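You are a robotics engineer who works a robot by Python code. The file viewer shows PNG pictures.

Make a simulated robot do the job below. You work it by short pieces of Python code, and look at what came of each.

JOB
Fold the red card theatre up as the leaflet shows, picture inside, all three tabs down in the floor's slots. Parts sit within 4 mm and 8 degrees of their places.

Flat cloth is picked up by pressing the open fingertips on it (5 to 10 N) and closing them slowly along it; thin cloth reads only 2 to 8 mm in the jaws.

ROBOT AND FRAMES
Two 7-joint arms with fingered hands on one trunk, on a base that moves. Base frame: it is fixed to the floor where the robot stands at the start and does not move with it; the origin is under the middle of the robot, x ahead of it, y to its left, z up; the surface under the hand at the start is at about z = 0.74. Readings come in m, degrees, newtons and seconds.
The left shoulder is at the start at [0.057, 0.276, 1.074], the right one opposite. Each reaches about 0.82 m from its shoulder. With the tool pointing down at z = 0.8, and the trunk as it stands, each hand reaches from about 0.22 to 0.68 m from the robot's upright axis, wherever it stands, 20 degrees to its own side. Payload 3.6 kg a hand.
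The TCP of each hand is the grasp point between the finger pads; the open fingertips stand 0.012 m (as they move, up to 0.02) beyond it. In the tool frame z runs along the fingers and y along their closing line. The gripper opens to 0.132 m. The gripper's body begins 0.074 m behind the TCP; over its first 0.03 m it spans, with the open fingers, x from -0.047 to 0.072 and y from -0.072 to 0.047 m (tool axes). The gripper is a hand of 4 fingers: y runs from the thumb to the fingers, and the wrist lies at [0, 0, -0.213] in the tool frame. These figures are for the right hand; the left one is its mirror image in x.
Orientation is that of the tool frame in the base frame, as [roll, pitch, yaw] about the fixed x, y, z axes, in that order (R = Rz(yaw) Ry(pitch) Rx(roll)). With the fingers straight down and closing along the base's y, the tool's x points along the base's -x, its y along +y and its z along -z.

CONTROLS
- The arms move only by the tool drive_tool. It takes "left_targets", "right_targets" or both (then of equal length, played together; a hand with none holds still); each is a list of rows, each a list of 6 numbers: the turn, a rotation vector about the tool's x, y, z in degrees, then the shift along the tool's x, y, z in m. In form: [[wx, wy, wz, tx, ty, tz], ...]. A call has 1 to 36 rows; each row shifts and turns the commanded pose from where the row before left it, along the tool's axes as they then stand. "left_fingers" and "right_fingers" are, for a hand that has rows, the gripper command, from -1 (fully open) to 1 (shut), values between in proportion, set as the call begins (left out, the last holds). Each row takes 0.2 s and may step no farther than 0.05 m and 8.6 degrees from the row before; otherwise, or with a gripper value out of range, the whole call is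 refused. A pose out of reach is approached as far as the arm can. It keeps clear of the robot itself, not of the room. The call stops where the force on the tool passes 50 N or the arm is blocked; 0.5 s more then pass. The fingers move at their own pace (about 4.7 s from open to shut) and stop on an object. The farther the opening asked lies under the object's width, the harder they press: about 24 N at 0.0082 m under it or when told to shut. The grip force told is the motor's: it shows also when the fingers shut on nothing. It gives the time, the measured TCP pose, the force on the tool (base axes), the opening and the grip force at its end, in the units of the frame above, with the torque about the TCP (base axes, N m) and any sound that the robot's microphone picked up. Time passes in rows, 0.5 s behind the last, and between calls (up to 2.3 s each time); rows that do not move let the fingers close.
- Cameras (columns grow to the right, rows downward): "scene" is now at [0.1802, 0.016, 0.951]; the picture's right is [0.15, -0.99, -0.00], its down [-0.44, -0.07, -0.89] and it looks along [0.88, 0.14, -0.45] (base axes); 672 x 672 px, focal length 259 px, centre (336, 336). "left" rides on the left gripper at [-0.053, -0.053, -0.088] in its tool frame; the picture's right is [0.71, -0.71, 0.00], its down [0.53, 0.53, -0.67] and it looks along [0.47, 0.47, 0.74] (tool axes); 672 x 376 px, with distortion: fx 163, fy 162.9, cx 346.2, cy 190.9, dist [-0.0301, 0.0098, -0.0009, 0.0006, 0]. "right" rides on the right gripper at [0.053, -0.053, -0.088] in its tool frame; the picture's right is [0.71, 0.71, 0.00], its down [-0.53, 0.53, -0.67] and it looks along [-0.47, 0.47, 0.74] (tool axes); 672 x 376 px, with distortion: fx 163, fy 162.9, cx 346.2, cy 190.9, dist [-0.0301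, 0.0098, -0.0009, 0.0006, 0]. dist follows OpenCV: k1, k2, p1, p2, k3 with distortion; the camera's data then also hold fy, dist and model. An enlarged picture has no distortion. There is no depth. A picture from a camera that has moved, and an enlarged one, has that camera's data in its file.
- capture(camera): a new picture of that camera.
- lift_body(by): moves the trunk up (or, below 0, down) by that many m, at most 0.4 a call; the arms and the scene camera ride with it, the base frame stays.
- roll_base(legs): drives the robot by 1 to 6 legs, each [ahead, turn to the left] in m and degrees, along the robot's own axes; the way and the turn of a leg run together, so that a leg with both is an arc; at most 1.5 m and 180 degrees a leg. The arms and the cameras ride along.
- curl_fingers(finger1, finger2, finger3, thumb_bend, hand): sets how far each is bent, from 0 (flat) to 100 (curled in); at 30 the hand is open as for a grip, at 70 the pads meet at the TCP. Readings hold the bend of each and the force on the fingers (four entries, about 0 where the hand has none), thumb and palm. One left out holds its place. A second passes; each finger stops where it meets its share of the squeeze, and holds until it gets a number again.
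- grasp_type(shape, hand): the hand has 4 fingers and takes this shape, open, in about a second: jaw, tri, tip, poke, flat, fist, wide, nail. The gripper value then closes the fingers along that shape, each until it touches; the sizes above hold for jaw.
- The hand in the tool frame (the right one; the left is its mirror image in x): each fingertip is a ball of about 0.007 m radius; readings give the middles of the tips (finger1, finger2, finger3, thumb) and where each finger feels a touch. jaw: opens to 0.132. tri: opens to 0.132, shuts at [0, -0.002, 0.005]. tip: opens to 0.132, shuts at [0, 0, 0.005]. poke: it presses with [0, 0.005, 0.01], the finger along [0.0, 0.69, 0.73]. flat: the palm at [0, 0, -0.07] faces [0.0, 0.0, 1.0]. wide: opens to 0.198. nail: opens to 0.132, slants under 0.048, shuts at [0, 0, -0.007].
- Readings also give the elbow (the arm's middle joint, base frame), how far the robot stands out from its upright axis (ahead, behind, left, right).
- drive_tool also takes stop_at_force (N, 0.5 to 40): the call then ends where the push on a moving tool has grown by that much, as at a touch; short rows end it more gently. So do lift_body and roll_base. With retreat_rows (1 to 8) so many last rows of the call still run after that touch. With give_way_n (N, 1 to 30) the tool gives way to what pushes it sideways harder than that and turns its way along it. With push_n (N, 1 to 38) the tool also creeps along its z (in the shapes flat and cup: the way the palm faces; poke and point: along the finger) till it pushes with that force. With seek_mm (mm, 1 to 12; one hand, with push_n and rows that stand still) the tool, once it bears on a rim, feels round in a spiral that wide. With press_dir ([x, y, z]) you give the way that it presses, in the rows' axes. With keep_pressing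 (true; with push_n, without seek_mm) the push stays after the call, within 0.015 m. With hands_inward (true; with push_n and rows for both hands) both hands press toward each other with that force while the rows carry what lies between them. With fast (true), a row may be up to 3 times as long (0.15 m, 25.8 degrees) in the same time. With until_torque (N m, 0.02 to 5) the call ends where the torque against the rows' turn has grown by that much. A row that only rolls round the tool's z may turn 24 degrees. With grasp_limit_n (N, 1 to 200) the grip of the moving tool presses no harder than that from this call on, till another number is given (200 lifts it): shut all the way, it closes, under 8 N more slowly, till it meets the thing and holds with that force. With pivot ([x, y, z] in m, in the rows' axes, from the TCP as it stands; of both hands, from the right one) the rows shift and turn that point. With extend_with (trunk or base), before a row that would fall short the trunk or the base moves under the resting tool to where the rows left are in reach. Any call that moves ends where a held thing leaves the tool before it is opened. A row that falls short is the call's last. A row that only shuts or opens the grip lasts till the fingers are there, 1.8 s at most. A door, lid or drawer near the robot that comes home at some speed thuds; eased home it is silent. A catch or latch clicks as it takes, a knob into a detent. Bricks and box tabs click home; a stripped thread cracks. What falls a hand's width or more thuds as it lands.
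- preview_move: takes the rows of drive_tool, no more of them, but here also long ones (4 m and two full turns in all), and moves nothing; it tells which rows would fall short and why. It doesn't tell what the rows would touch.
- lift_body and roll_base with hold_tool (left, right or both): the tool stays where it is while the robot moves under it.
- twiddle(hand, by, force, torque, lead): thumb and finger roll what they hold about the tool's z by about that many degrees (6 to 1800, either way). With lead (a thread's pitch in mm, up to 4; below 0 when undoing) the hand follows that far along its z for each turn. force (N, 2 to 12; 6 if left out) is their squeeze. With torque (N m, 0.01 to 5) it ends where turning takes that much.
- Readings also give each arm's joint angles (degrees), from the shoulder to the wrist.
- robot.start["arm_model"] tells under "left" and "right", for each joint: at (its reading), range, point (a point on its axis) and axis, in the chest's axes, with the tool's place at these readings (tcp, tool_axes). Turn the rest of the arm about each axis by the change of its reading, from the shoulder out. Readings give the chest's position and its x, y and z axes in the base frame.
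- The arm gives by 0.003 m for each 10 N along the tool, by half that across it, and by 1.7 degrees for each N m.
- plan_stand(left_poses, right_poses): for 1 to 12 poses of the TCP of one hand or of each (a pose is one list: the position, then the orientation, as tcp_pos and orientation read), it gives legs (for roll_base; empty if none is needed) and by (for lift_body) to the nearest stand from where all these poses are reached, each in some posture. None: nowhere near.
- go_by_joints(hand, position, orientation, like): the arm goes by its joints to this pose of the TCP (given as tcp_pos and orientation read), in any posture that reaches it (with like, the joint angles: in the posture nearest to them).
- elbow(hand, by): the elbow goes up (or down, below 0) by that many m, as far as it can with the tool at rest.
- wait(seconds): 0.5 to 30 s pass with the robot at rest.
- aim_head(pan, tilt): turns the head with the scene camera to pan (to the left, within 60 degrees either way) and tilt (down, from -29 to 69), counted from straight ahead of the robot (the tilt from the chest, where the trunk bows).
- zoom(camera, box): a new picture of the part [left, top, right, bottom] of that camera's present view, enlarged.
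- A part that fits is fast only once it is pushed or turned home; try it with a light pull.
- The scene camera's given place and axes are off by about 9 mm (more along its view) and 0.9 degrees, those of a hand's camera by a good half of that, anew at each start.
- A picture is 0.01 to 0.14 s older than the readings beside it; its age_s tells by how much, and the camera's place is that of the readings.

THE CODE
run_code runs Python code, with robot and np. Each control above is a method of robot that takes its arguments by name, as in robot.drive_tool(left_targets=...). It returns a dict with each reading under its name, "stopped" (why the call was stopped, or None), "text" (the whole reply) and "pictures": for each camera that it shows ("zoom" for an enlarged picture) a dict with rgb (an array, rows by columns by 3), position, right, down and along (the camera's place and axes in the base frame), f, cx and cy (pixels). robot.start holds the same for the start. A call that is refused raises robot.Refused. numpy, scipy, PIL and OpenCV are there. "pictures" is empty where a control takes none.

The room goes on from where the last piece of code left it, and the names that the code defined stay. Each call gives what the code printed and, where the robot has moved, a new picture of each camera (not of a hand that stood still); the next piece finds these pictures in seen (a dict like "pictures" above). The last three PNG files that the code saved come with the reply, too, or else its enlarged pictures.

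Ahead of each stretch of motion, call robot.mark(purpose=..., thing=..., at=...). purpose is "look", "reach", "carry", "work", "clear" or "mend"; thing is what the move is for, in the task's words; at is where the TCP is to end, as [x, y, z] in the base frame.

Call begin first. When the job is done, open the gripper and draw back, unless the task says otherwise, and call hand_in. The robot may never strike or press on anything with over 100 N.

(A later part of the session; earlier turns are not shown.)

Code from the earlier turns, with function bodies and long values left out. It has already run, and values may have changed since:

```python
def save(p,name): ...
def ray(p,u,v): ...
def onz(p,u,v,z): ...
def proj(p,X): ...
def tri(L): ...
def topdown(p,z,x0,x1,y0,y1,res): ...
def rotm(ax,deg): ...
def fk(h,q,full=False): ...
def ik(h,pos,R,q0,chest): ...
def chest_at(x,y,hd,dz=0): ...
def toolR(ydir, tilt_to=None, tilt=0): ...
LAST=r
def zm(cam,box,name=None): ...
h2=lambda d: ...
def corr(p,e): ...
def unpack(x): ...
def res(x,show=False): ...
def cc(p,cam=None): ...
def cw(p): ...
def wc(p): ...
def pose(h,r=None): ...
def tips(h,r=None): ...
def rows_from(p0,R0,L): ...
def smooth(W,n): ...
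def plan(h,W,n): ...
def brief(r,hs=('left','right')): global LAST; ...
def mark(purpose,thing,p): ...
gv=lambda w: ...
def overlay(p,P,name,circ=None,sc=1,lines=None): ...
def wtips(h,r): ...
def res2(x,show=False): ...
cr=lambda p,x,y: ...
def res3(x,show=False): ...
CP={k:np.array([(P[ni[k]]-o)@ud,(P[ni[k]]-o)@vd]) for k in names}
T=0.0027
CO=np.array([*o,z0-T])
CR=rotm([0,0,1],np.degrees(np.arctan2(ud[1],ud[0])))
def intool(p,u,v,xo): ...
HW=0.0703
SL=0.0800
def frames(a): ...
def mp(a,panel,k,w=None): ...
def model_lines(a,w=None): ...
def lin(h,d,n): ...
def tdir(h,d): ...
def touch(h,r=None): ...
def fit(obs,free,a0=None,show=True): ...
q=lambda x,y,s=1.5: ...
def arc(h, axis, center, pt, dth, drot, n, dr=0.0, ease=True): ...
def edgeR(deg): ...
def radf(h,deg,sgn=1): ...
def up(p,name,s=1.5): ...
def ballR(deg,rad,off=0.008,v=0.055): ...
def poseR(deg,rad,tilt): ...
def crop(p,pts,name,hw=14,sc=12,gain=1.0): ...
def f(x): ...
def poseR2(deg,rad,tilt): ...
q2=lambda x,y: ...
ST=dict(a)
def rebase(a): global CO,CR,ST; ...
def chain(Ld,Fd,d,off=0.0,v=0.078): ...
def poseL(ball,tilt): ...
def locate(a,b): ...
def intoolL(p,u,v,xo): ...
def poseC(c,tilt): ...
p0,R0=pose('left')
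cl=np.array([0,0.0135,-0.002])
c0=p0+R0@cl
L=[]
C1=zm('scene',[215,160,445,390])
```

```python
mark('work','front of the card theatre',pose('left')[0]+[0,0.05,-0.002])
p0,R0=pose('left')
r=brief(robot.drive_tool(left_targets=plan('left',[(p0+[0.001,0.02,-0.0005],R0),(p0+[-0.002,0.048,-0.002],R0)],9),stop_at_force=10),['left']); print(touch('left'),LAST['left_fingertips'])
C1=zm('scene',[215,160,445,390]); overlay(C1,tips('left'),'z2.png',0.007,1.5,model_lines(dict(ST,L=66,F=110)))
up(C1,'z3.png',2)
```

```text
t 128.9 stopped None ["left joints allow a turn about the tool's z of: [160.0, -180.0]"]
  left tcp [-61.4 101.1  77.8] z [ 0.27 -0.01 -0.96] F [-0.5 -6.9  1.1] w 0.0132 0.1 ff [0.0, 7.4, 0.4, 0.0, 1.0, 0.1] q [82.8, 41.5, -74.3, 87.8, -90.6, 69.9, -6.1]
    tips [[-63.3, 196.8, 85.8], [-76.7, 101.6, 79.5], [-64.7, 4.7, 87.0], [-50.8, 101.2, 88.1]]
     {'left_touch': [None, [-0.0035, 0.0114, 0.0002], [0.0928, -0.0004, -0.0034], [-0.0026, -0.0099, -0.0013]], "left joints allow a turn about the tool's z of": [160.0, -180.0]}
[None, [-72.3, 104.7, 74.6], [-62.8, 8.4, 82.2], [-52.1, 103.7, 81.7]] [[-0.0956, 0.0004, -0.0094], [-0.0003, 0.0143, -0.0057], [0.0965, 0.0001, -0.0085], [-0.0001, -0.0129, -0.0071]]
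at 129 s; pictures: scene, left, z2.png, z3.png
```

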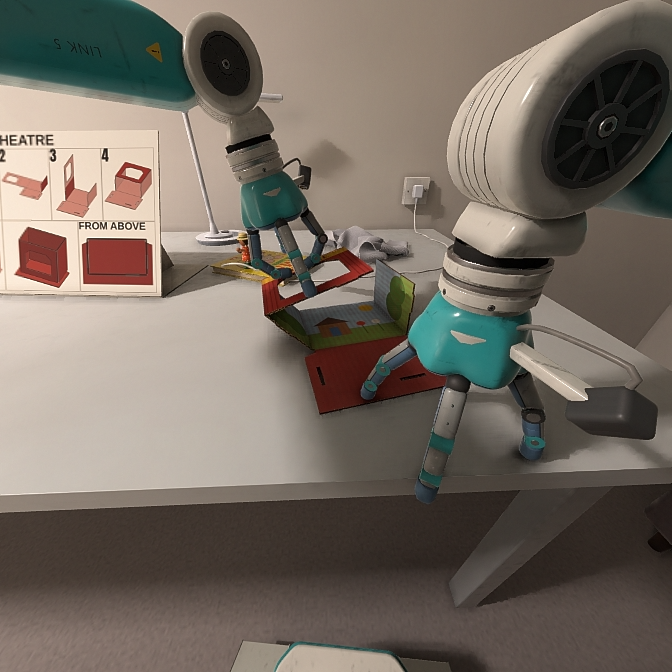

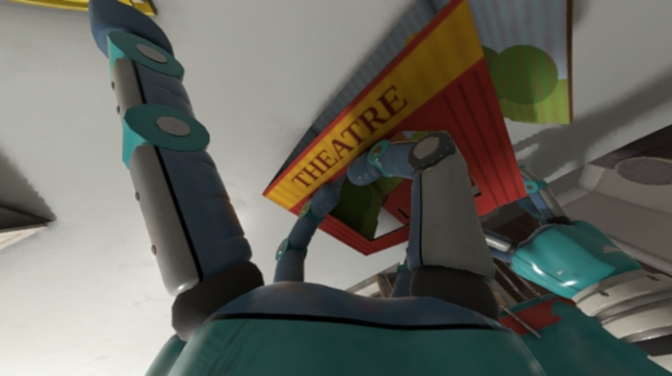

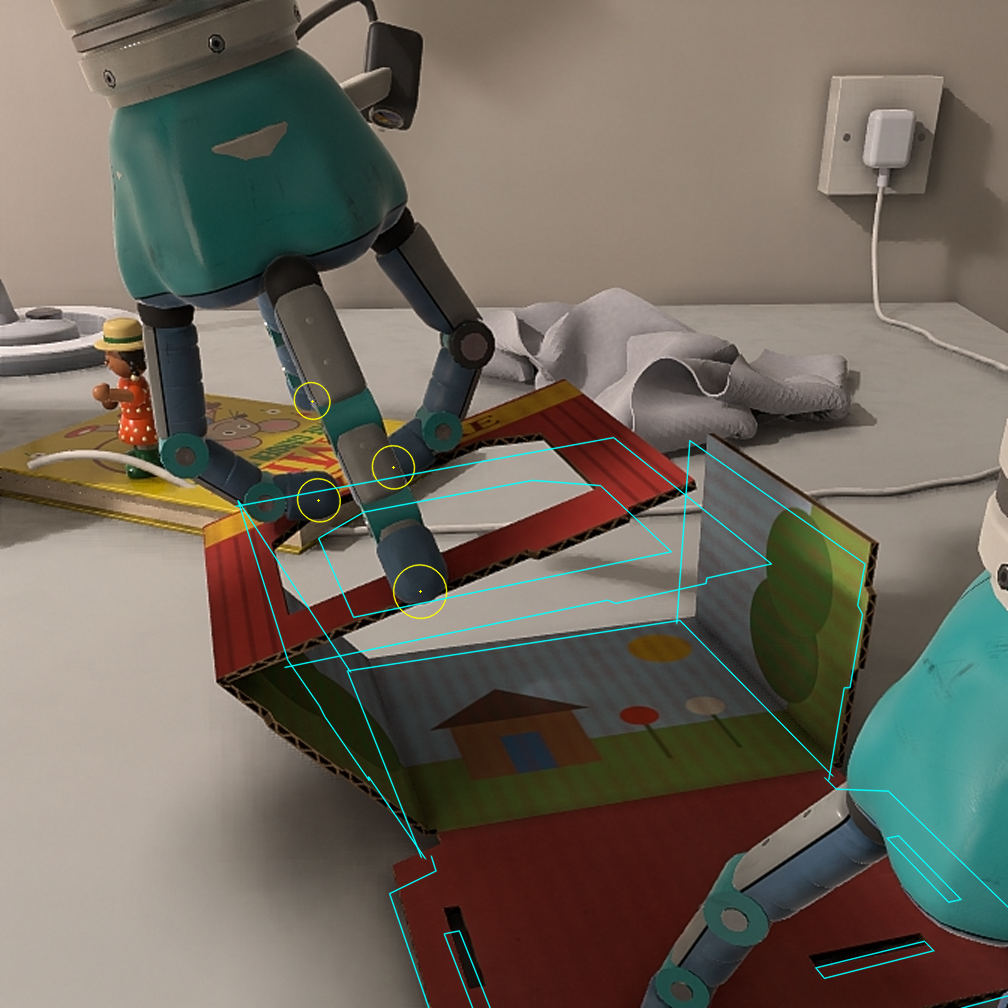

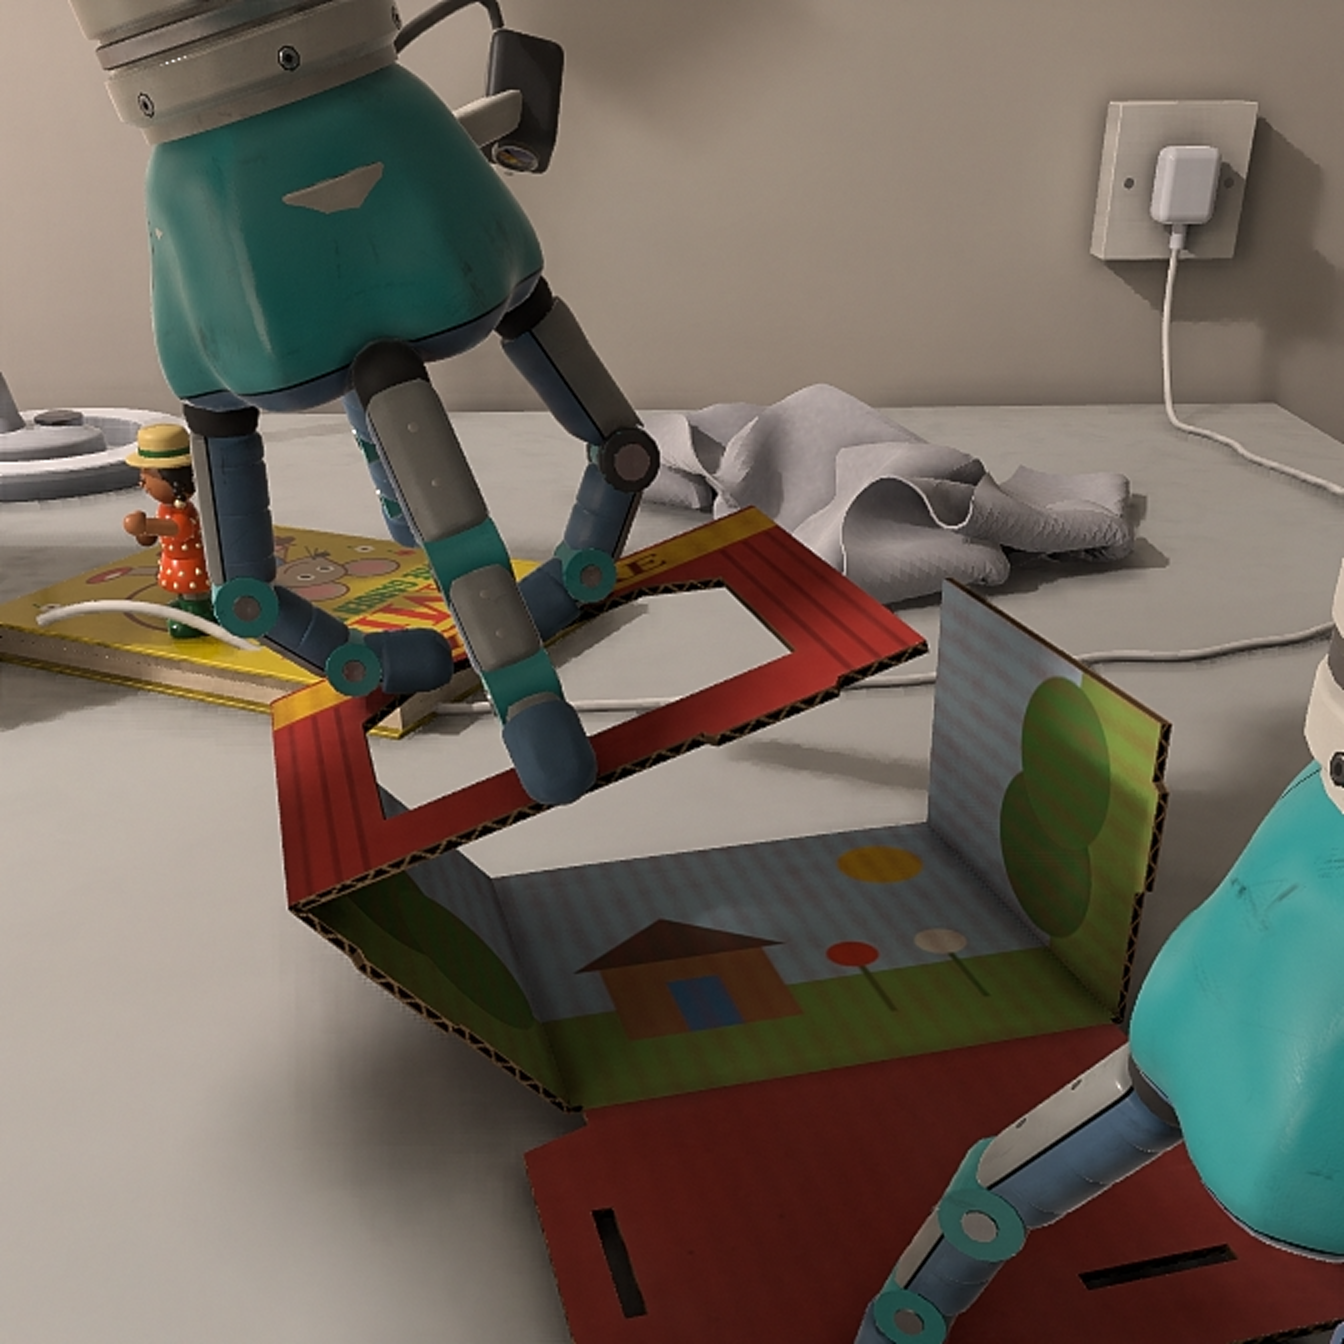

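```python
brief(LAST,['right']); print(touch('right'))
def frames(a):
    def hinge(ax,p,deg): Rm=rotm(ax,deg); p=np.array(p); return Rm,p-Rm@p
    def comp(A,B): return A[0]@B[0],A[0]@B[1]+A[1]
    G=comp((rotm([0,0,1],a.get('yaw',0)),np.array([a.get('du',0),a.get('dv',0),a.get('dw',0)])),hinge([1,0,0],[0,-0.104,0],a.get('pitch',0)))
    B=comp(G,hinge([1,0,0],[0,-T/2,T/2],a.get('B',0)))
    Rr=comp(B,hinge([0,-1,0],[HW,0,T/2],a.get('R',0)))
    L=comp(B,hinge([0,1,0],[-HW,0,T/2],a.get('L',0)))
    F=comp(L,hinge([0,1,0],[-HW-SL,0,T/2],a.get('F',0)))
    return {'G':G,'B':B,'R':Rr,'L':L,'F':F}
C2=zm('scene',[296,300,468,452]); up(C2,'z1.png',2)
C3=zm('right',[265,180,425,275]); up(C3,'z2.png',2)
ob=[(C1,'F','Fbot',0,q2(927,642)),(C1,'F','Ftop',0,q2(751,505)),(C1,'L','FcT',0,q2(271,704)),(C1,'G','flBL',T,q2(524,1155)),(C1,'R','Rbot',0,q2(1171,724)),(C1,'R','Rtop',T,q2(943,580)),(C1,'G','sL1',T,q2(592,1212)),(C1,'G','sL3',T,q2(647,1314)),(C1,'G','sF1',T,q2(1078,1275)),(C1,'G','sF3',T,q2(1238,1259)),(C1,'B','sun',T,q2(879,864)),(C1,'B','roof',T,q2(661,919)),(C1,'F','w6',0,q2(385,820))]
a=fit(ob,['L','F','R','B','du','dv','yaw','pitch'],dict(ST,L=50,F=110)); locate(a,tips('left')[1])
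def inpanel(a,pn,p): Rm,t=frames(a)[pn]; return Rm.T@(np.array(p)-t)
for t_ in tips('left'): x=inpanel(a,'F',t_); print('d,v,off',np.round([(-x[0]-HW-SL)*1000,x[1]*1000,(T/2-x[2])*1000],1))
for t_ in tips('right'): print(np.round(inpanel(a,'G',t_)*1000,1))
```

```text
t 128.9 stopped None ["left joints allow a turn about the tool's z of: [160.0, -180.0]"]
  right tcp [  23.8 -142.4   12.6] z [ 0.01  0.01 -1.  ] F [-0.   2.3 21.5] w 0.1307 0.1 ff [0.1, 8.3, 13.1, 0.0, 0.0, 0.0] q [65.7, 33.1, -70.2, 119.8, 67.9, -95.4, 28.8]
    tips [[-27.7, -193.3, 6.4], [-28.6, -88.9, 9.0], [74.9, -91.4, 8.9], [75.5, -194.2, 8.1]]
     {'right_still pressing with': 22, 'right_touch': [None, [-0.0017, 0.0767, 0.0095], [-0.077, 0.0016, 0.0104], None]}
[None, [-29.1, -86.7, 3.6], [77.3, -86.7, 3.5], None]
{'L': 48.96, 'F': 114.23, 'R': 90.29, 'B': -3.89, 'du': 3.58, 'dv': 4.23, 'yaw': -2.58, 'pitch': 2.19} res [0.7, -0.5, 1.4, 0.0, -0.3, 1.8, -0.4, -0.6, 0.2, 0.8, -0.1, -0.4, -0.3, -0.9, -0.4, 0.7, 0.4, -0.1, 0.1, -0.5, -0.3, -0.3, -0.6, -0.5, -0.5, 0.1]
ball d,off 45.9 4.8
d,v,off [ 52.8 187.1  11. ]
d,v,off [41.5 91.5  4.9]
d,v,off [58.4 -4.9  4.6]
d,v,off [68.7 92.1  5.7]
[ -22.3 -198.4   10. ]
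[-27.9 -94.2   8.7]
[ 75.6 -92.    8.4]
[  80.8 -194.6   11.5]
at 129 s; pictures: z1.png, z2.png
```

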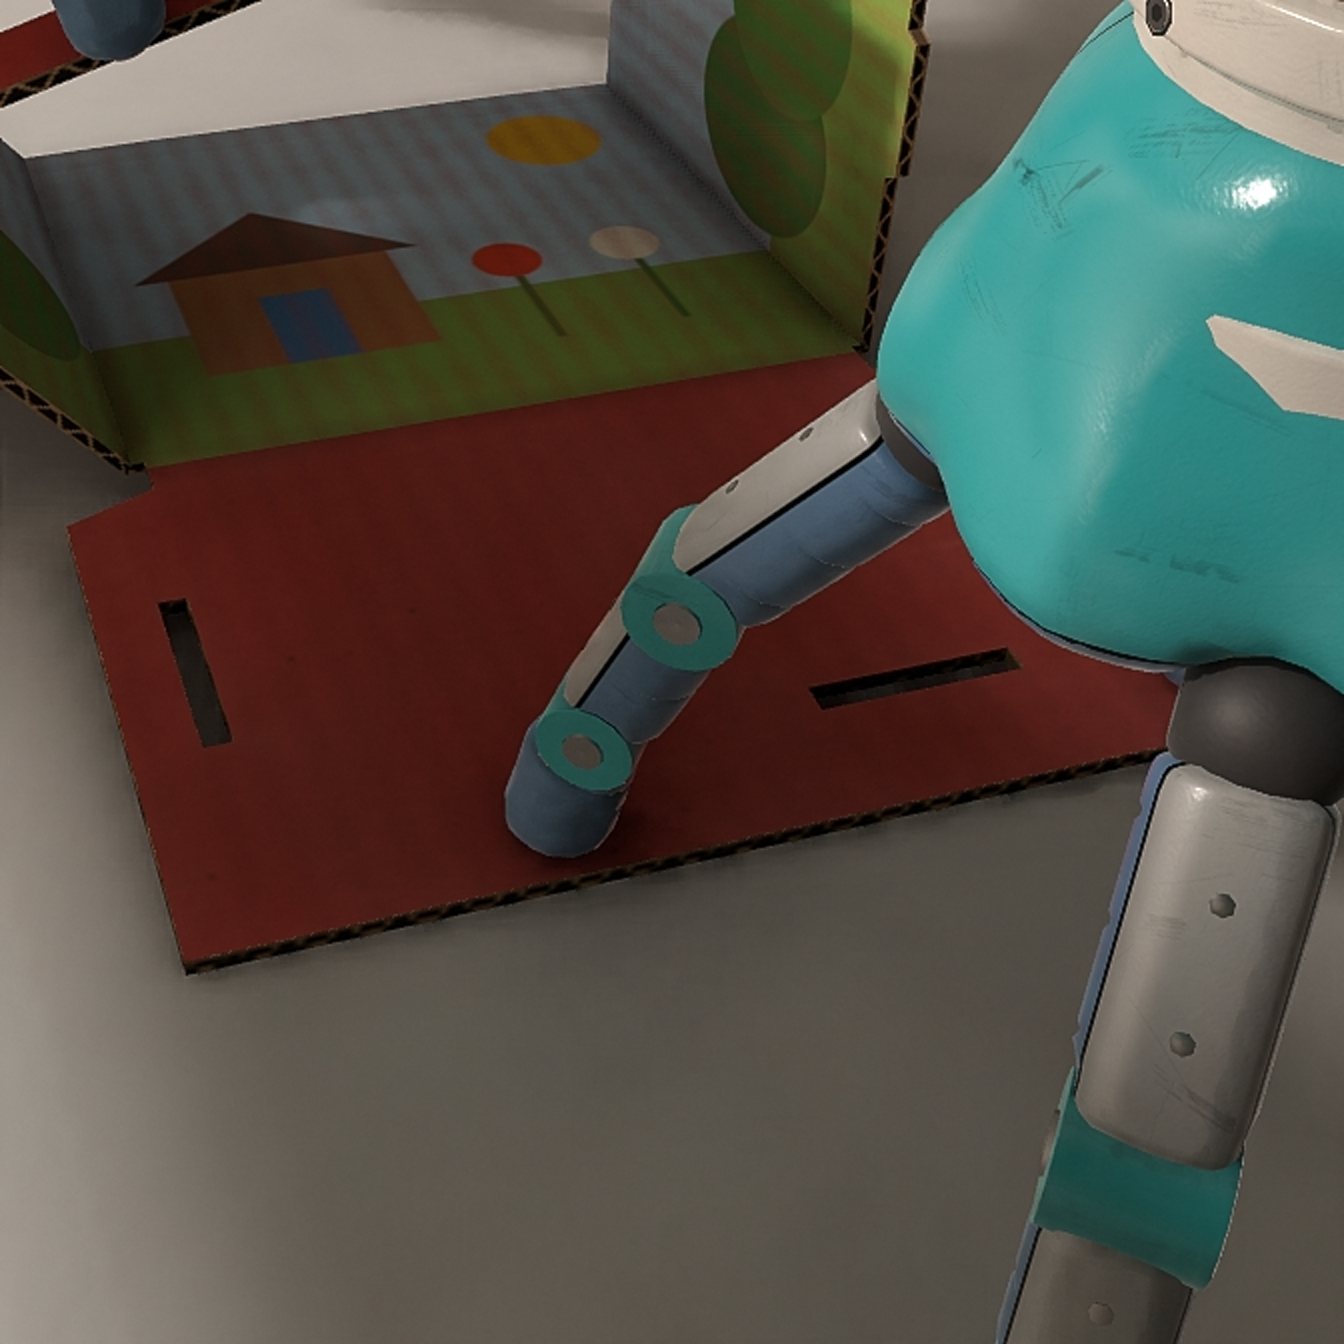

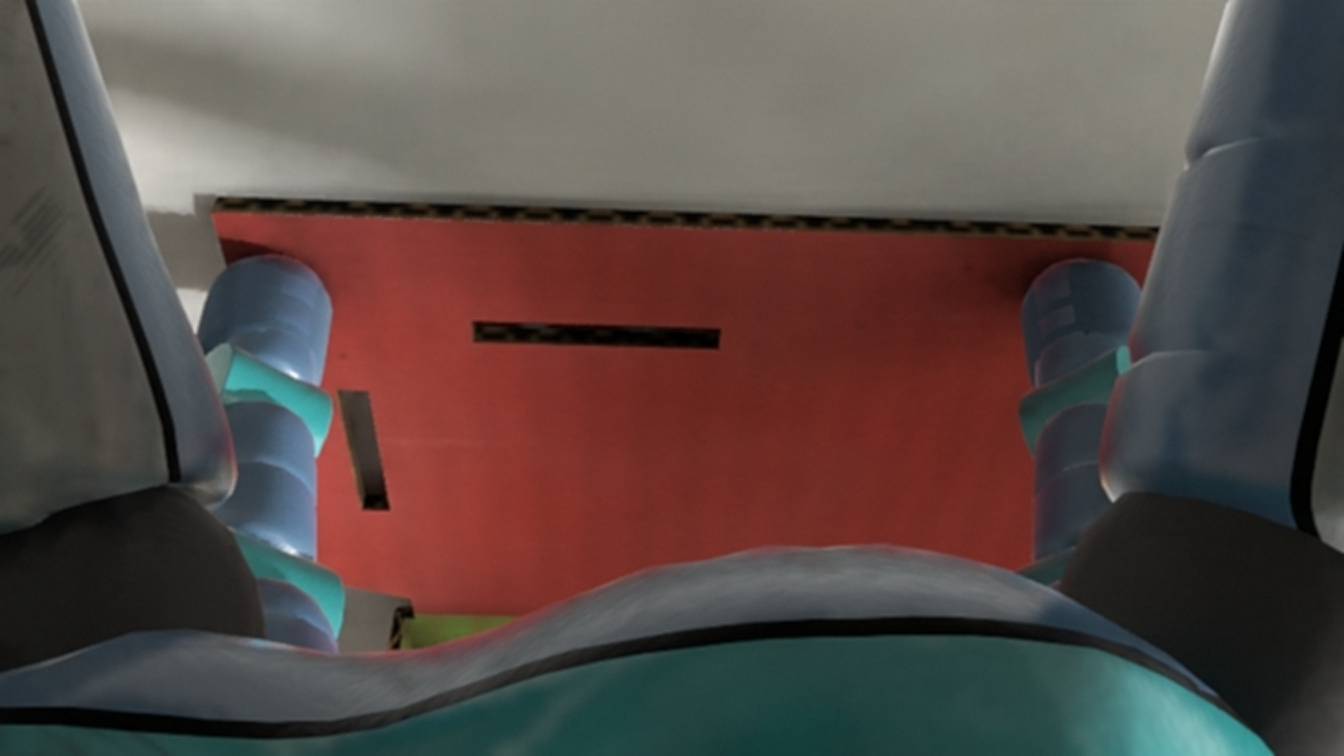

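```python
dip=np.array([0,0.0315,-0.0122])
p0,R0=pose('left'); c0=p0+R0@dip; x=inpanel(a,'F',c0); print(c0,np.round([(-x[0]-HW-SL)*1000,x[1]*1000,(T/2-x[2])*1000],1))
L=[]
for t in np.linspace(0,1,9)[1:]:
    R=rotm([0,1,0],-26*t)@R0; L.append((c0+np.array([0.002*t,-0.004*min(1,2*t),-0.003*t])-R@dip,R))
mark('mend','front of the card theatre',L[-1][0])
r=brief(robot.drive_tool(left_targets=rows_from(p0,R0,L))); print(touch('left'),LAST['left_fingertips'])
C1=zm('scene',[215,160,445,390]); up(C1,'z3.png',2)
```

```text
[-0.095   0.1015  0.0812] [24.5 90.6 11.8]
t 130.9 stopped None ["left joints allow a turn about the tool's z of: [160.0, -180.0]"]
  left tcp [-63.8 100.9  94.4] z [ 0.66 -0.   -0.75] F [-0.9  1.4  1.7] w 0.0121 0.1 ff [0.1, 1.9, 0.1, 0.1, 0.0, 0.0] q [69.0, 52.9, -65.4, 100.7, -93.1, 46.8, -10.6]
    tips [[-69.4, 196.6, 101.4], [-78.0, 101.3, 91.8], [-69.6, 6.8, 100.7], [-57.4, 100.4, 106.9]]
     {'left_touch': [None, [0.0007, 0.0315, -0.0057], None, None], "left joints allow a turn about the tool's z of": [160.0, -180.0]}
  right tcp [  23.6 -142.3   12.7] z [ 0.    0.01 -1.  ] F [-0.9  2.1 22.3] w 0.1313 0.0 ff [0.0, 9.0, 13.1, 0.0, 0.0, 0.1] q [65.7, 33.2, -70.1, 119.9, 68.0, -95.3, 28.8]
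    tips [[-27.9, -193.2, 6.9], [-27.2, -90.9, 8.1], [74.7, -92.0, 7.3], [75.2, -194.2, 8.0]]
     {'right_still pressing with': 22, 'right_touch': [None, [0.0015, 0.0751, 0.0102], [-0.075, -0.0001, 0.0098], None]}
[None, [-91.3, 100.5, 78.1], None, None] [[-0.0956, 0.0004, -0.0094], [-0.0002, 0.0125, -0.0074], [0.0942, -0.0004, -0.0082], [0.0005, -0.013, -0.0052]]
at 131 s; pictures: scene, left, z3.png
```

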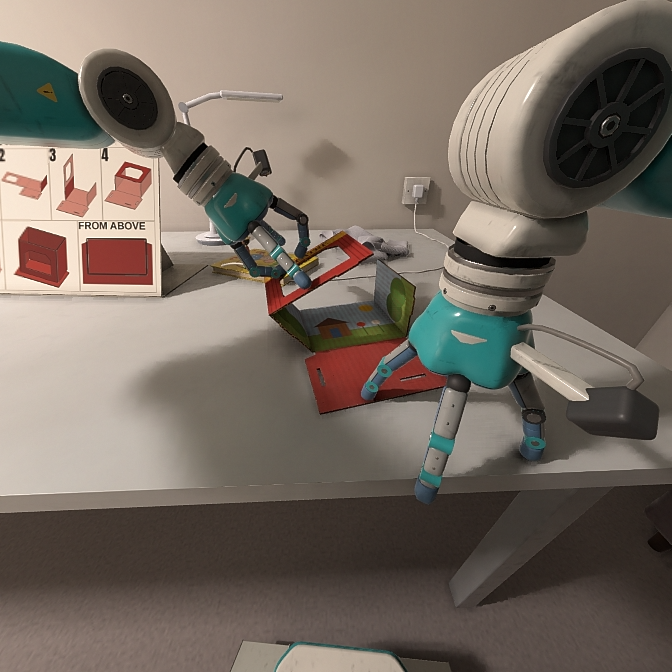

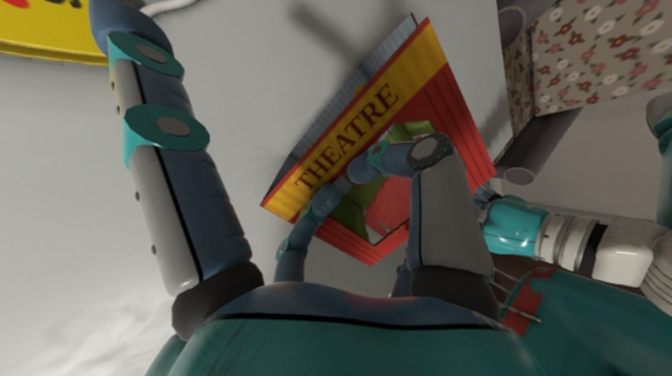

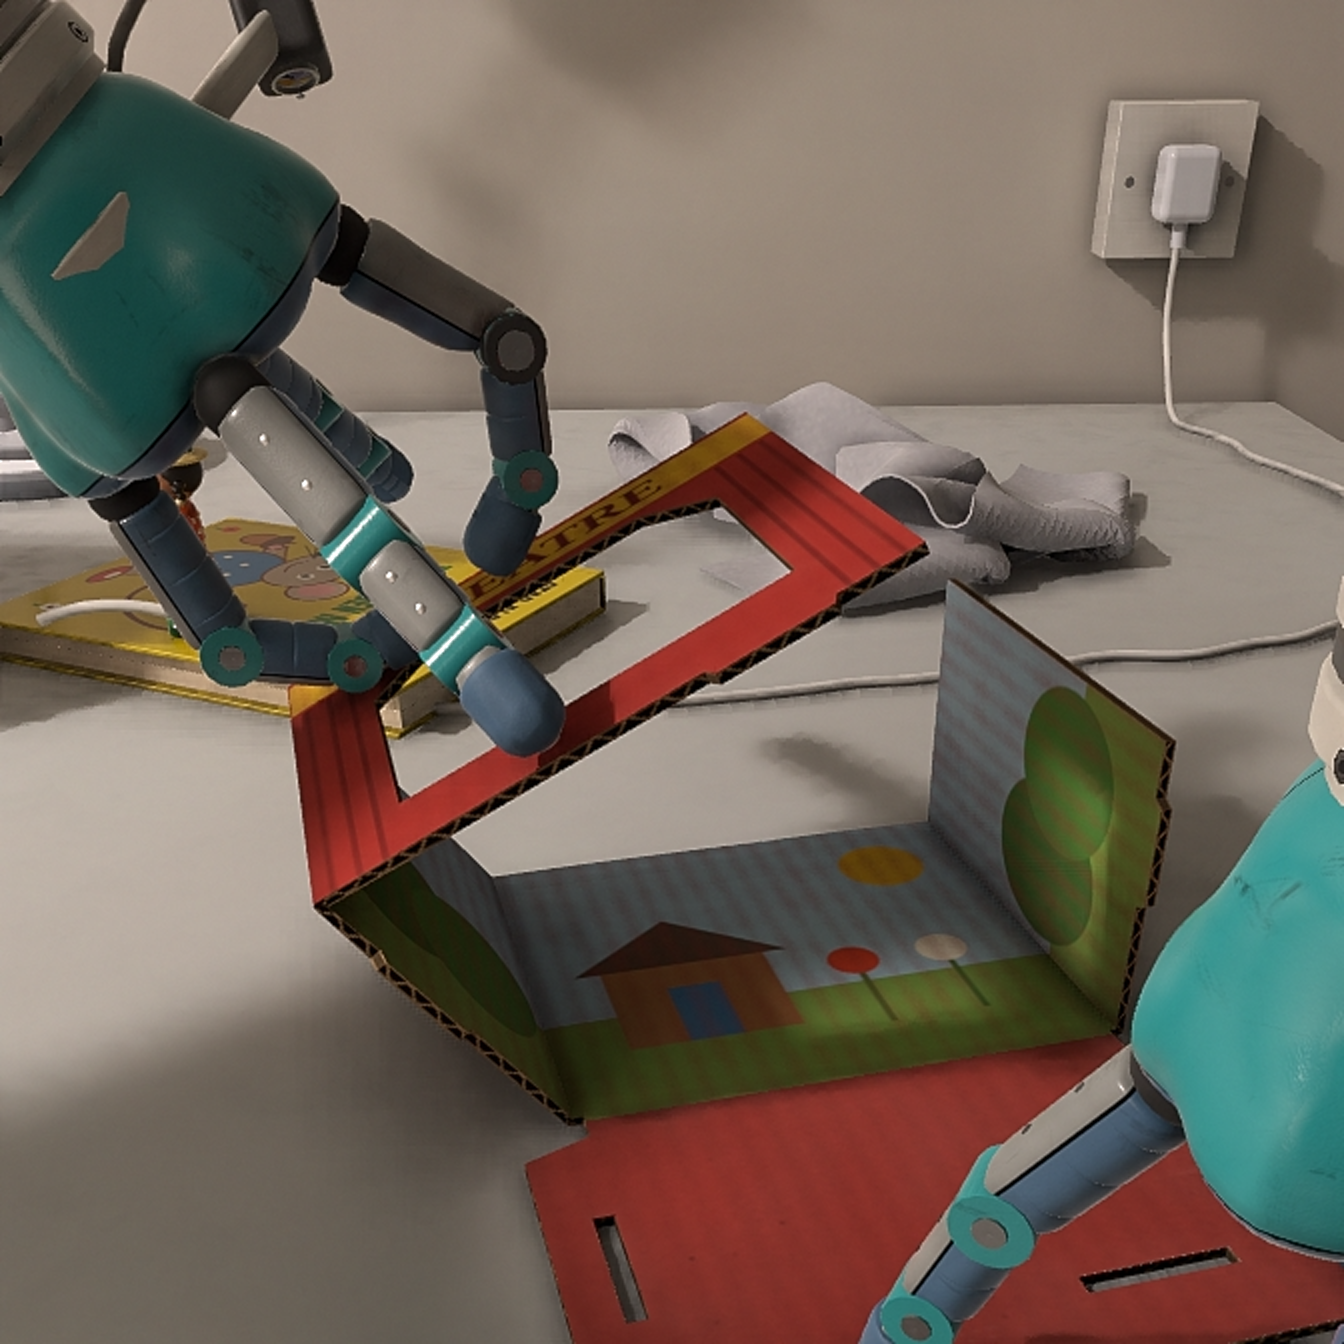

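```python
ob=[(C1,'F','Fbot',0,q2(926,541)),(C1,'F','Ftop',0,q2(748,412)),(C1,'L','FcT',0,q2(289,687)),(C1,'G','flBL',T,q2(525,1166)),(C1,'R','Rbot',0,q2(1176,740)),(C1,'R','Rtop',T,q2(947,580)),(C1,'G','sL1',T,q2(593,1219)),(C1,'G','sL3',T,q2(649,1319)),(C1,'G','sF1',T,q2(1079,1277)),(C1,'G','sF3',T,q2(1239,1262)),(C1,'B','sun',T,q2(881,866)),(C1,'B','roof',T,q2(661,922)),(C1,'F','w6',0,q2(401,802))]
a=fit(ob,['L','F','R','B','du','dv','yaw','pitch'],dict(ST,L=50,F=110))
a=fit(ob,['L','F','R','du','dv','yaw'],dict(ST,L=50,F=110))
rebase(a)
def onfront(a,p): x=inpanel(a,'F',p); return np.round([(-x[0]-HW-SL)*1000,x[1]*1000,(T/2-x[2])*1000],1)
p0,R0=pose('left')
for t_ in list(tips('left'))+[p0+R0@dip]: print('d,v,off',onfront(ST,t_),t_)
print(touch('left'),touch('right'))
```

```text
{'L': 53.58, 'F': 100.62, 'R': 90.24, 'B': -0.56, 'du': 3.74, 'dv': 4.13, 'yaw': -2.65, 'pitch': 0.37} res [1.4, -0.3, 0.0, -0.3, -0.4, 2.5, -0.0, -1.3, -0.0, 1.0, 0.2, 0.1, -0.2, -0.6, -0.9, 0.4, 0.4, 0.5, 0.2, -0.6, -0.6, -0.6, 0.0, -0.7, -0.3, -0.3]
{'L': 53.71, 'F': 100.3, 'R': 90.1, 'du': 3.84, 'dv': 4.55, 'yaw': -2.63} res [1.3, 0.0, -0.1, -0.7, 0.0, 2.7, 0.1, -0.8, -0.0, 2.2, 0.4, 0.5, -0.1, -0.5, -0.9, 0.0, 0.0, 0.0, -0.3, -1.1, -0.9, -0.4, -0.0, -0.5, 0.2, 0.4]
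d,v,off [ 47.7 188.4  16.5] [-0.082   0.1885  0.1014]
d,v,off [39.7 92.8  9.7] [-0.0862  0.0928  0.0918]
d,v,off [55.  -1.2 12. ] [-0.0735 -0.0012  0.1007]
d,v,off [64.9 92.8 14.1] [-0.0655  0.0929  0.1069]
d,v,off [20.1 92.   9.4] [-0.1037  0.092   0.083 ]
[None, [-99.4, 91.5, 78.1], None, None] [None, [-29.9, -96.1, 3.1], [77.2, -90.4, 3.7], None]
at 131 s; pictures: none, as the robot has not moved
```

```python
p0,R0=pose('left')
mark('work','front of the card theatre',p0+[0.004,0.016,-0.012])
r=brief(robot.drive_tool(left_targets=plan('left',[(p0+[0.002,0.001,-0.006],R0),(p0+[0.004,0.016,-0.012],R0)],7),stop_at_force=7)); print(touch('left'),LAST['left_fingertips'])
C1=zm('scene',[215,160,445,390]); up(C1,'z3.png',2)
```

```text
t 132.9 stopped None ["left joints allow a turn about the tool's z of: [150.0, -190.0]"]
  left tcp [-66.5 111.1  80.3] z [ 0.66  0.02 -0.75] F [-0.3 -0.3  2.4] w 0.0133 0.1 ff [0.0, 1.9, 0.0, 0.0, 0.1, 0.1] q [68.1, 50.7, -65.3, 95.5, -91.0, 46.3, -15.5]
    tips [[-76.6, 206.4, 87.0], [-80.8, 110.2, 75.9], [-68.1, 16.8, 86.9], [-61.4, 110.9, 94.7]]
     {'left_touch': [None, [0.0003, 0.0354, -0.0052], None, None], "left joints allow a turn about the tool's z of": [150.0, -190.0]}
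  right tcp [  26.5 -145.7   12.6] z [-0.    0.01 -1.  ] F [-0.3  1.2 21.5] w 0.1309 0.1 ff [0.0, 10.8, 10.8, 0.1, 0.0, 0.0] q [65.6, 33.4, -70.0, 119.9, 68.0, -95.1, 28.6]
    tips [[-22.5, -199.0, 6.9], [-26.6, -96.8, 8.1], [75.9, -91.9, 9.1], [80.6, -195.0, 7.8]]
     {'right_still pressing with': 22, 'right_touch': [None, [0.001, 0.0754, 0.0099], [-0.0755, -0.0009, 0.0099], None]}
[None, [-96.4, 109.7, 60.8], None, None] [[-0.0956, 0.0004, -0.0094], [0.0004, 0.0137, -0.0062], [0.0942, -0.0004, -0.0082], [0.0004, -0.0133, -0.0074]]
at 133 s; pictures: scene, left, z3.png
```

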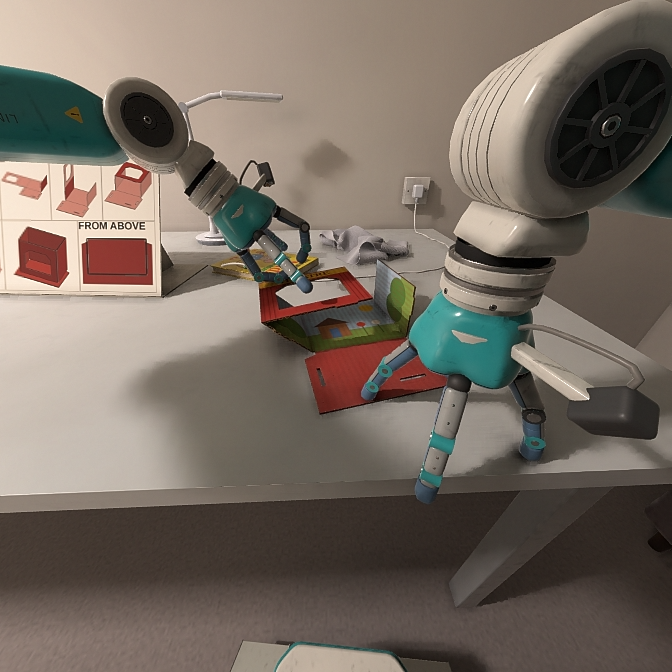

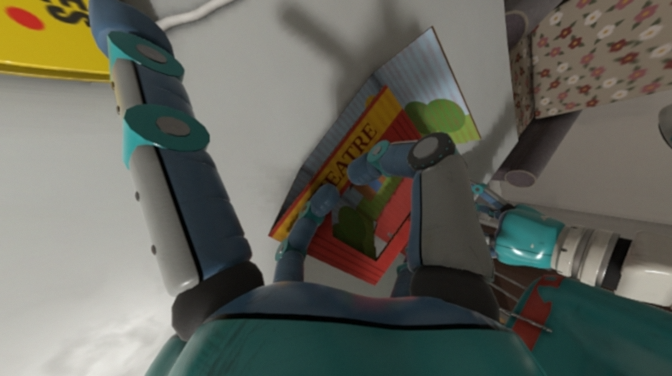

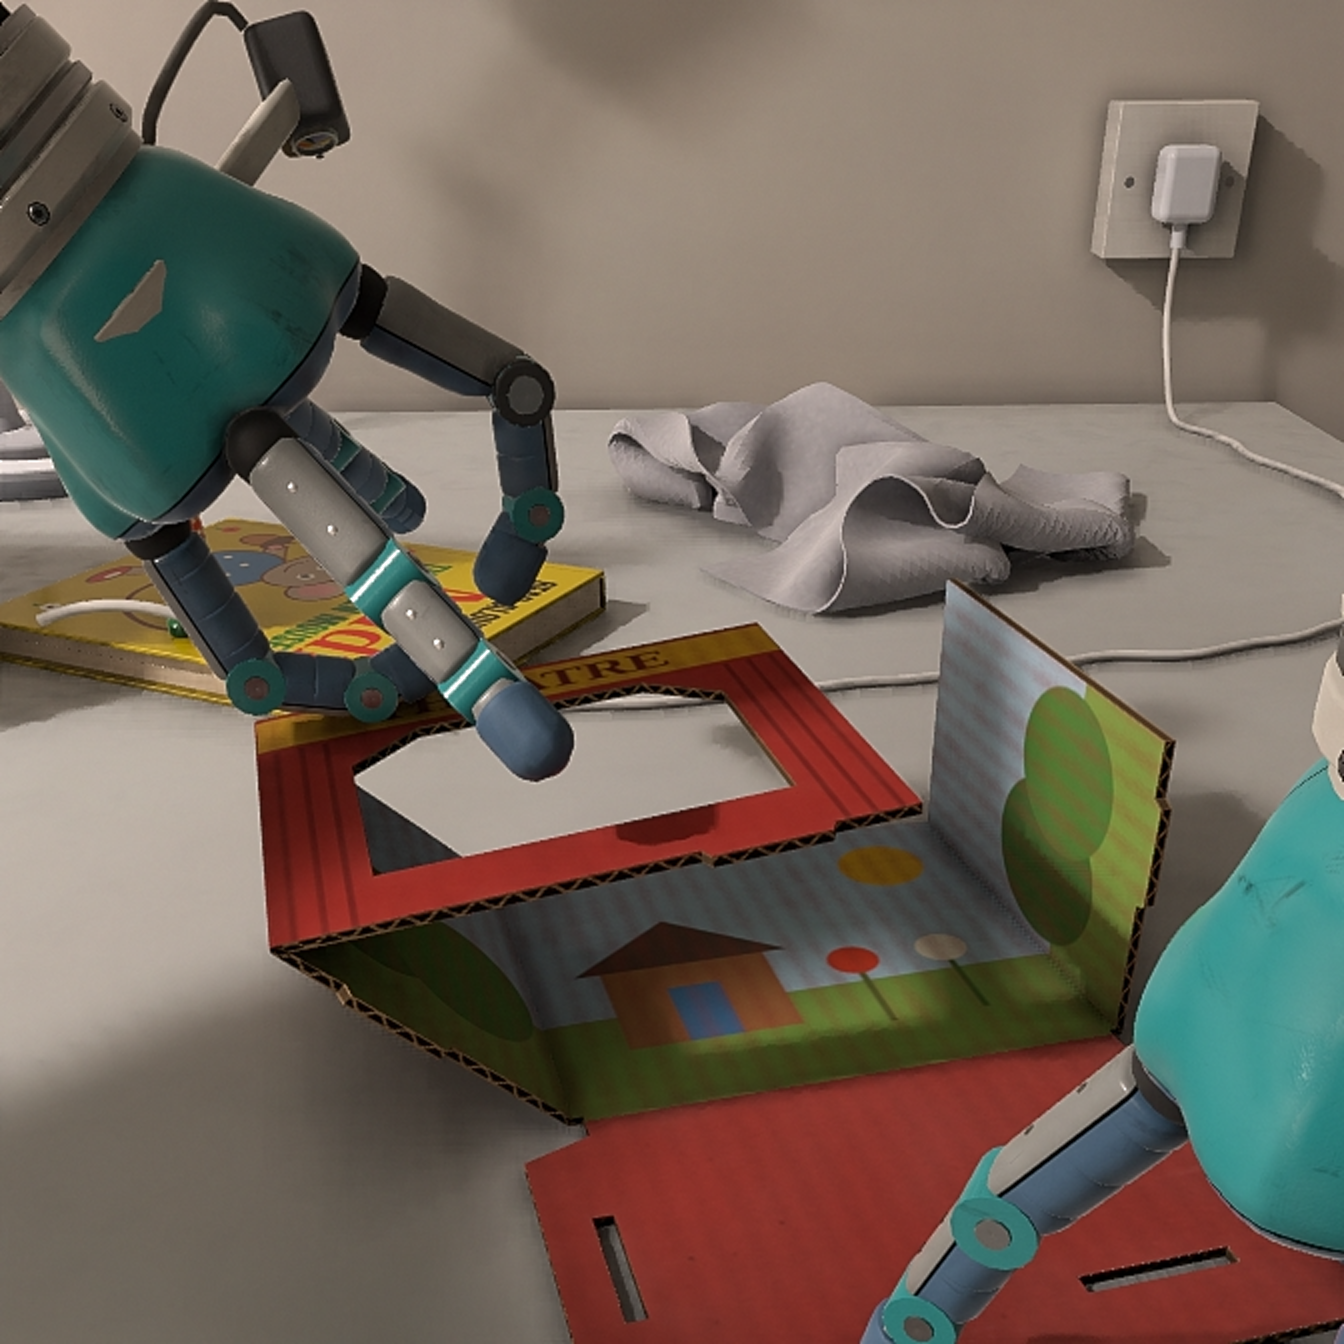

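```python
f2=np.array([0,0.0135,-0.007]); p0,R0=pose('left'); d0=p0+R0@dip
p1,R1=poseL([-0.085,0.109,0.037],5); d1=p1+R1@dip
L=[(d-R@dip,R) for d,R in smooth([(d0,R0),(d1,R1)],11)]
mark('work','front of the card theatre',p1)
r=brief(robot.drive_tool(left_targets=rows_from(p0,R0,L),stop_at_force=7),['left']); print(touch('left'),LAST['left_fingertips'])
C1=zm('scene',[225,215,425,415]); up(C1,'z3.png',2)
```

```text
t 135.6 stopped None ["left joints allow a turn about the tool's z of: [160.0, -180.0]"]
  left tcp [-71.  109.1  29.7] z [ 0.09  0.   -1.  ] F [-0.6 -0.4  1. ] w 0.0133 0.0 ff [0.1, 1.5, 0.0, 0.1, 0.1, 0.0] q [83.3, 32.7, -79.2, 75.0, -92.3, 75.4, -11.8]
    tips [[-72.3, 204.7, 39.2], [-84.2, 109.4, 35.7], [-71.2, 14.9, 37.8], [-58.4, 108.7, 38.3]]
     {'left_touch': [None, [0.0001, 0.0311, -0.0047], None, None], "left joints allow a turn about the tool's z of": [160.0, -180.0]}
[None, [-102.4, 109.0, 31.7], None, None] [[-0.0956, 0.0004, -0.0094], [-0.0003, 0.0126, -0.0071], [0.0942, -0.0004, -0.0082], [0.0004, -0.0133, -0.0074]]
at 136 s; pictures: scene, left, z3.png
```

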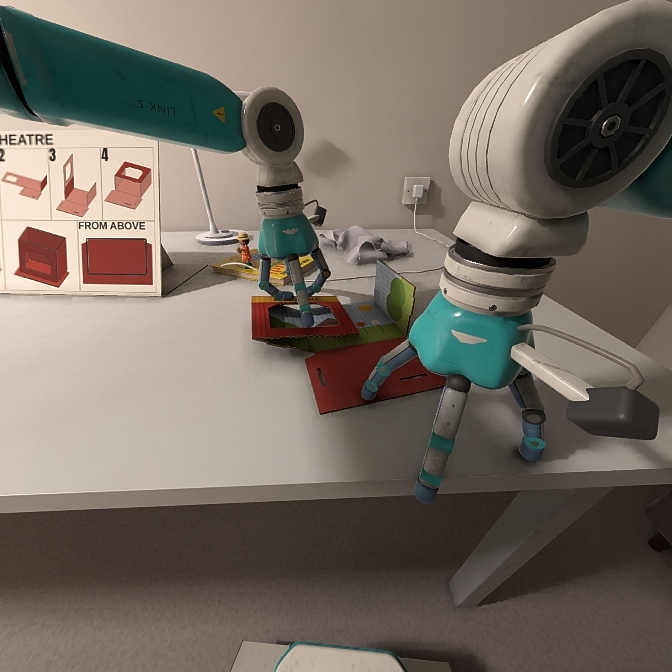

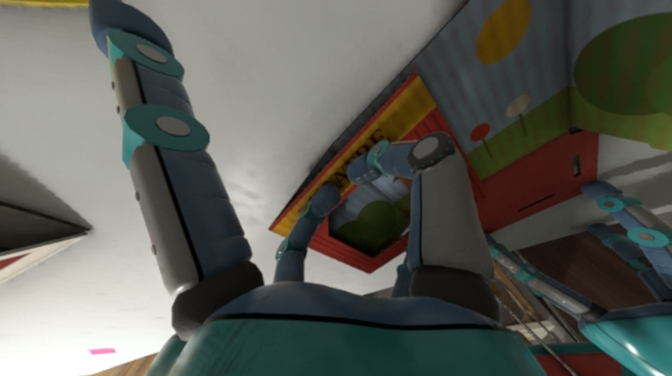

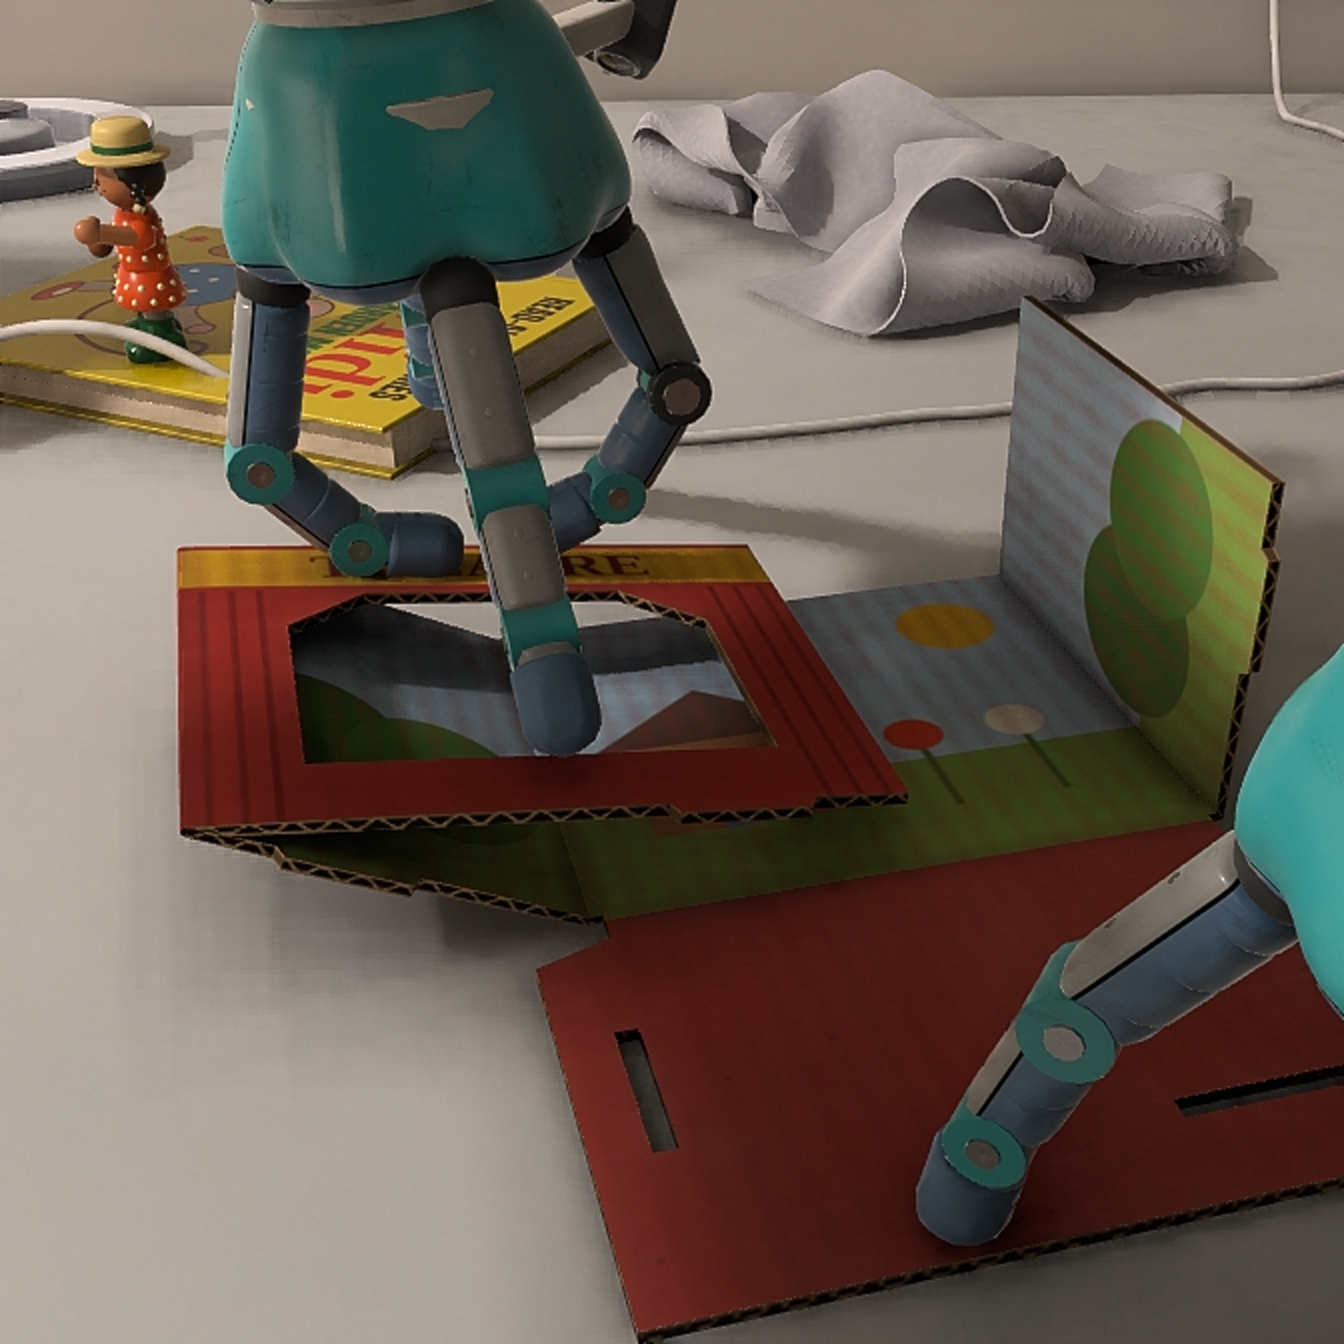

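```python
ob=[(C1,'F','Fbot',0,q2(908,794)),(C1,'F','Ftop',0,q2(748,544)),(C1,'F','FcT',0,q2(177,547)),(C1,'F','FcB',0,q2(180,829)),(C1,'G','flBL',T,q2(536,971)),(C1,'R','Rbot',0,q2(1285,482)),(C1,'R','Rtop',T,q2(1022,298)),(C1,'G','sL1',T,q2(615,1032)),(C1,'G','sL3',T,q2(679,1148)),(C1,'G','sF1',T,q2(1174,1099)),(C1,'B','sun',T,q2(945,626)),(C1,'F','w6',0,q2(305,763))]
a=fit(ob,['L','F','R','du','dv','yaw'],dict(ST,L=28,F=160))
```

```text
{'L': 25.93, 'F': 161.11, 'R': 89.8, 'du': -0.27, 'dv': 0.0, 'yaw': 0.18} res [0.4, -0.4, -1.0, 0.1, 1.2, 0.3, 2.4, -0.3, -0.0, -0.3, 0.3, 1.8, -0.1, 0.0, -0.5, 0.0, -0.9, 0.1, -0.1, -0.1, -1.5, -0.4, -0.5, 1.2]
at 136 s; pictures: none, as the robot has not moved
```

```python
import inspect
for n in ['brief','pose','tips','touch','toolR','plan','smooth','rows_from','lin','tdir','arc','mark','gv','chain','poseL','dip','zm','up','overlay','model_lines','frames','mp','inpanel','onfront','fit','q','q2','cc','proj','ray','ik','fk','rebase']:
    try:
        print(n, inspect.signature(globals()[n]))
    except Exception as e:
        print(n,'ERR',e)
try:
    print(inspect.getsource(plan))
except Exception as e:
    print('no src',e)
print(ST)
print(CO,CR)
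print(pose('left'),pose('right'))
print(tips('left'),tips('right'))
print(CP.keys())
p=zm('scene',[215,160,445,390],'z0.png')
```

```text
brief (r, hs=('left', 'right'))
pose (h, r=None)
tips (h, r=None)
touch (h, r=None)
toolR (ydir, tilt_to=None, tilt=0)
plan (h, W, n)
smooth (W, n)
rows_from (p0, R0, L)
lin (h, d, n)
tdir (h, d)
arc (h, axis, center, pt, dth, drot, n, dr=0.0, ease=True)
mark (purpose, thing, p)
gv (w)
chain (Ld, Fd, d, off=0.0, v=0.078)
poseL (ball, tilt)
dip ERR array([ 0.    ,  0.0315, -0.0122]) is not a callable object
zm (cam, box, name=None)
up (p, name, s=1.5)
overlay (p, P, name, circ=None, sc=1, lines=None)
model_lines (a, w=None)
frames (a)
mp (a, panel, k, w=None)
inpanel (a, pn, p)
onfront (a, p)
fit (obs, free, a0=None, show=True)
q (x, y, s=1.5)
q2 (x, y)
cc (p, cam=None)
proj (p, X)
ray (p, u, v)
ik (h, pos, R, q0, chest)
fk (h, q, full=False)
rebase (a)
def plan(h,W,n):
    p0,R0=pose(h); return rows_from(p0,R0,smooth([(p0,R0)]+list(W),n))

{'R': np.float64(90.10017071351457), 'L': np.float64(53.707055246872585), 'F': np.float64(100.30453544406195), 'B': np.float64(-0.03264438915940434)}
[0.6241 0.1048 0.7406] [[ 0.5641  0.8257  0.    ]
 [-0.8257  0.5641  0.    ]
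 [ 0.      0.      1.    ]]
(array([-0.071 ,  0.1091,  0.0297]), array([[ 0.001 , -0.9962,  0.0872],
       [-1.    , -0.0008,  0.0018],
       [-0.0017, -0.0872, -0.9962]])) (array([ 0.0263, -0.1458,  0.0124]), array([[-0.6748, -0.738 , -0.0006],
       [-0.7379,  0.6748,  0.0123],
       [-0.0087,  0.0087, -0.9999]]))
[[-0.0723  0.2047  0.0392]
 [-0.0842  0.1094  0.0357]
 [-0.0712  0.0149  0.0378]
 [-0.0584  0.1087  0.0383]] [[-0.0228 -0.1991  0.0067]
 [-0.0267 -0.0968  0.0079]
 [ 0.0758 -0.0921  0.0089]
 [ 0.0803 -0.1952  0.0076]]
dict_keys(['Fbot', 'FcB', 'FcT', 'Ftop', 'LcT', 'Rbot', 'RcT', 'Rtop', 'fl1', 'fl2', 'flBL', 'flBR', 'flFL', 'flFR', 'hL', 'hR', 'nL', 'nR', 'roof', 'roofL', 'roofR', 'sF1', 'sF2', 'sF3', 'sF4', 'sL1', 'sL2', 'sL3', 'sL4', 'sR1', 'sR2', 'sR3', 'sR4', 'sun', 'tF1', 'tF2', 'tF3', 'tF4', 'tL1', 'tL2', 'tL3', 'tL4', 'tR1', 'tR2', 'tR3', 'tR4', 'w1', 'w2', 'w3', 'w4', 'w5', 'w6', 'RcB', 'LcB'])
at 136 s; pictures: z0.png
```

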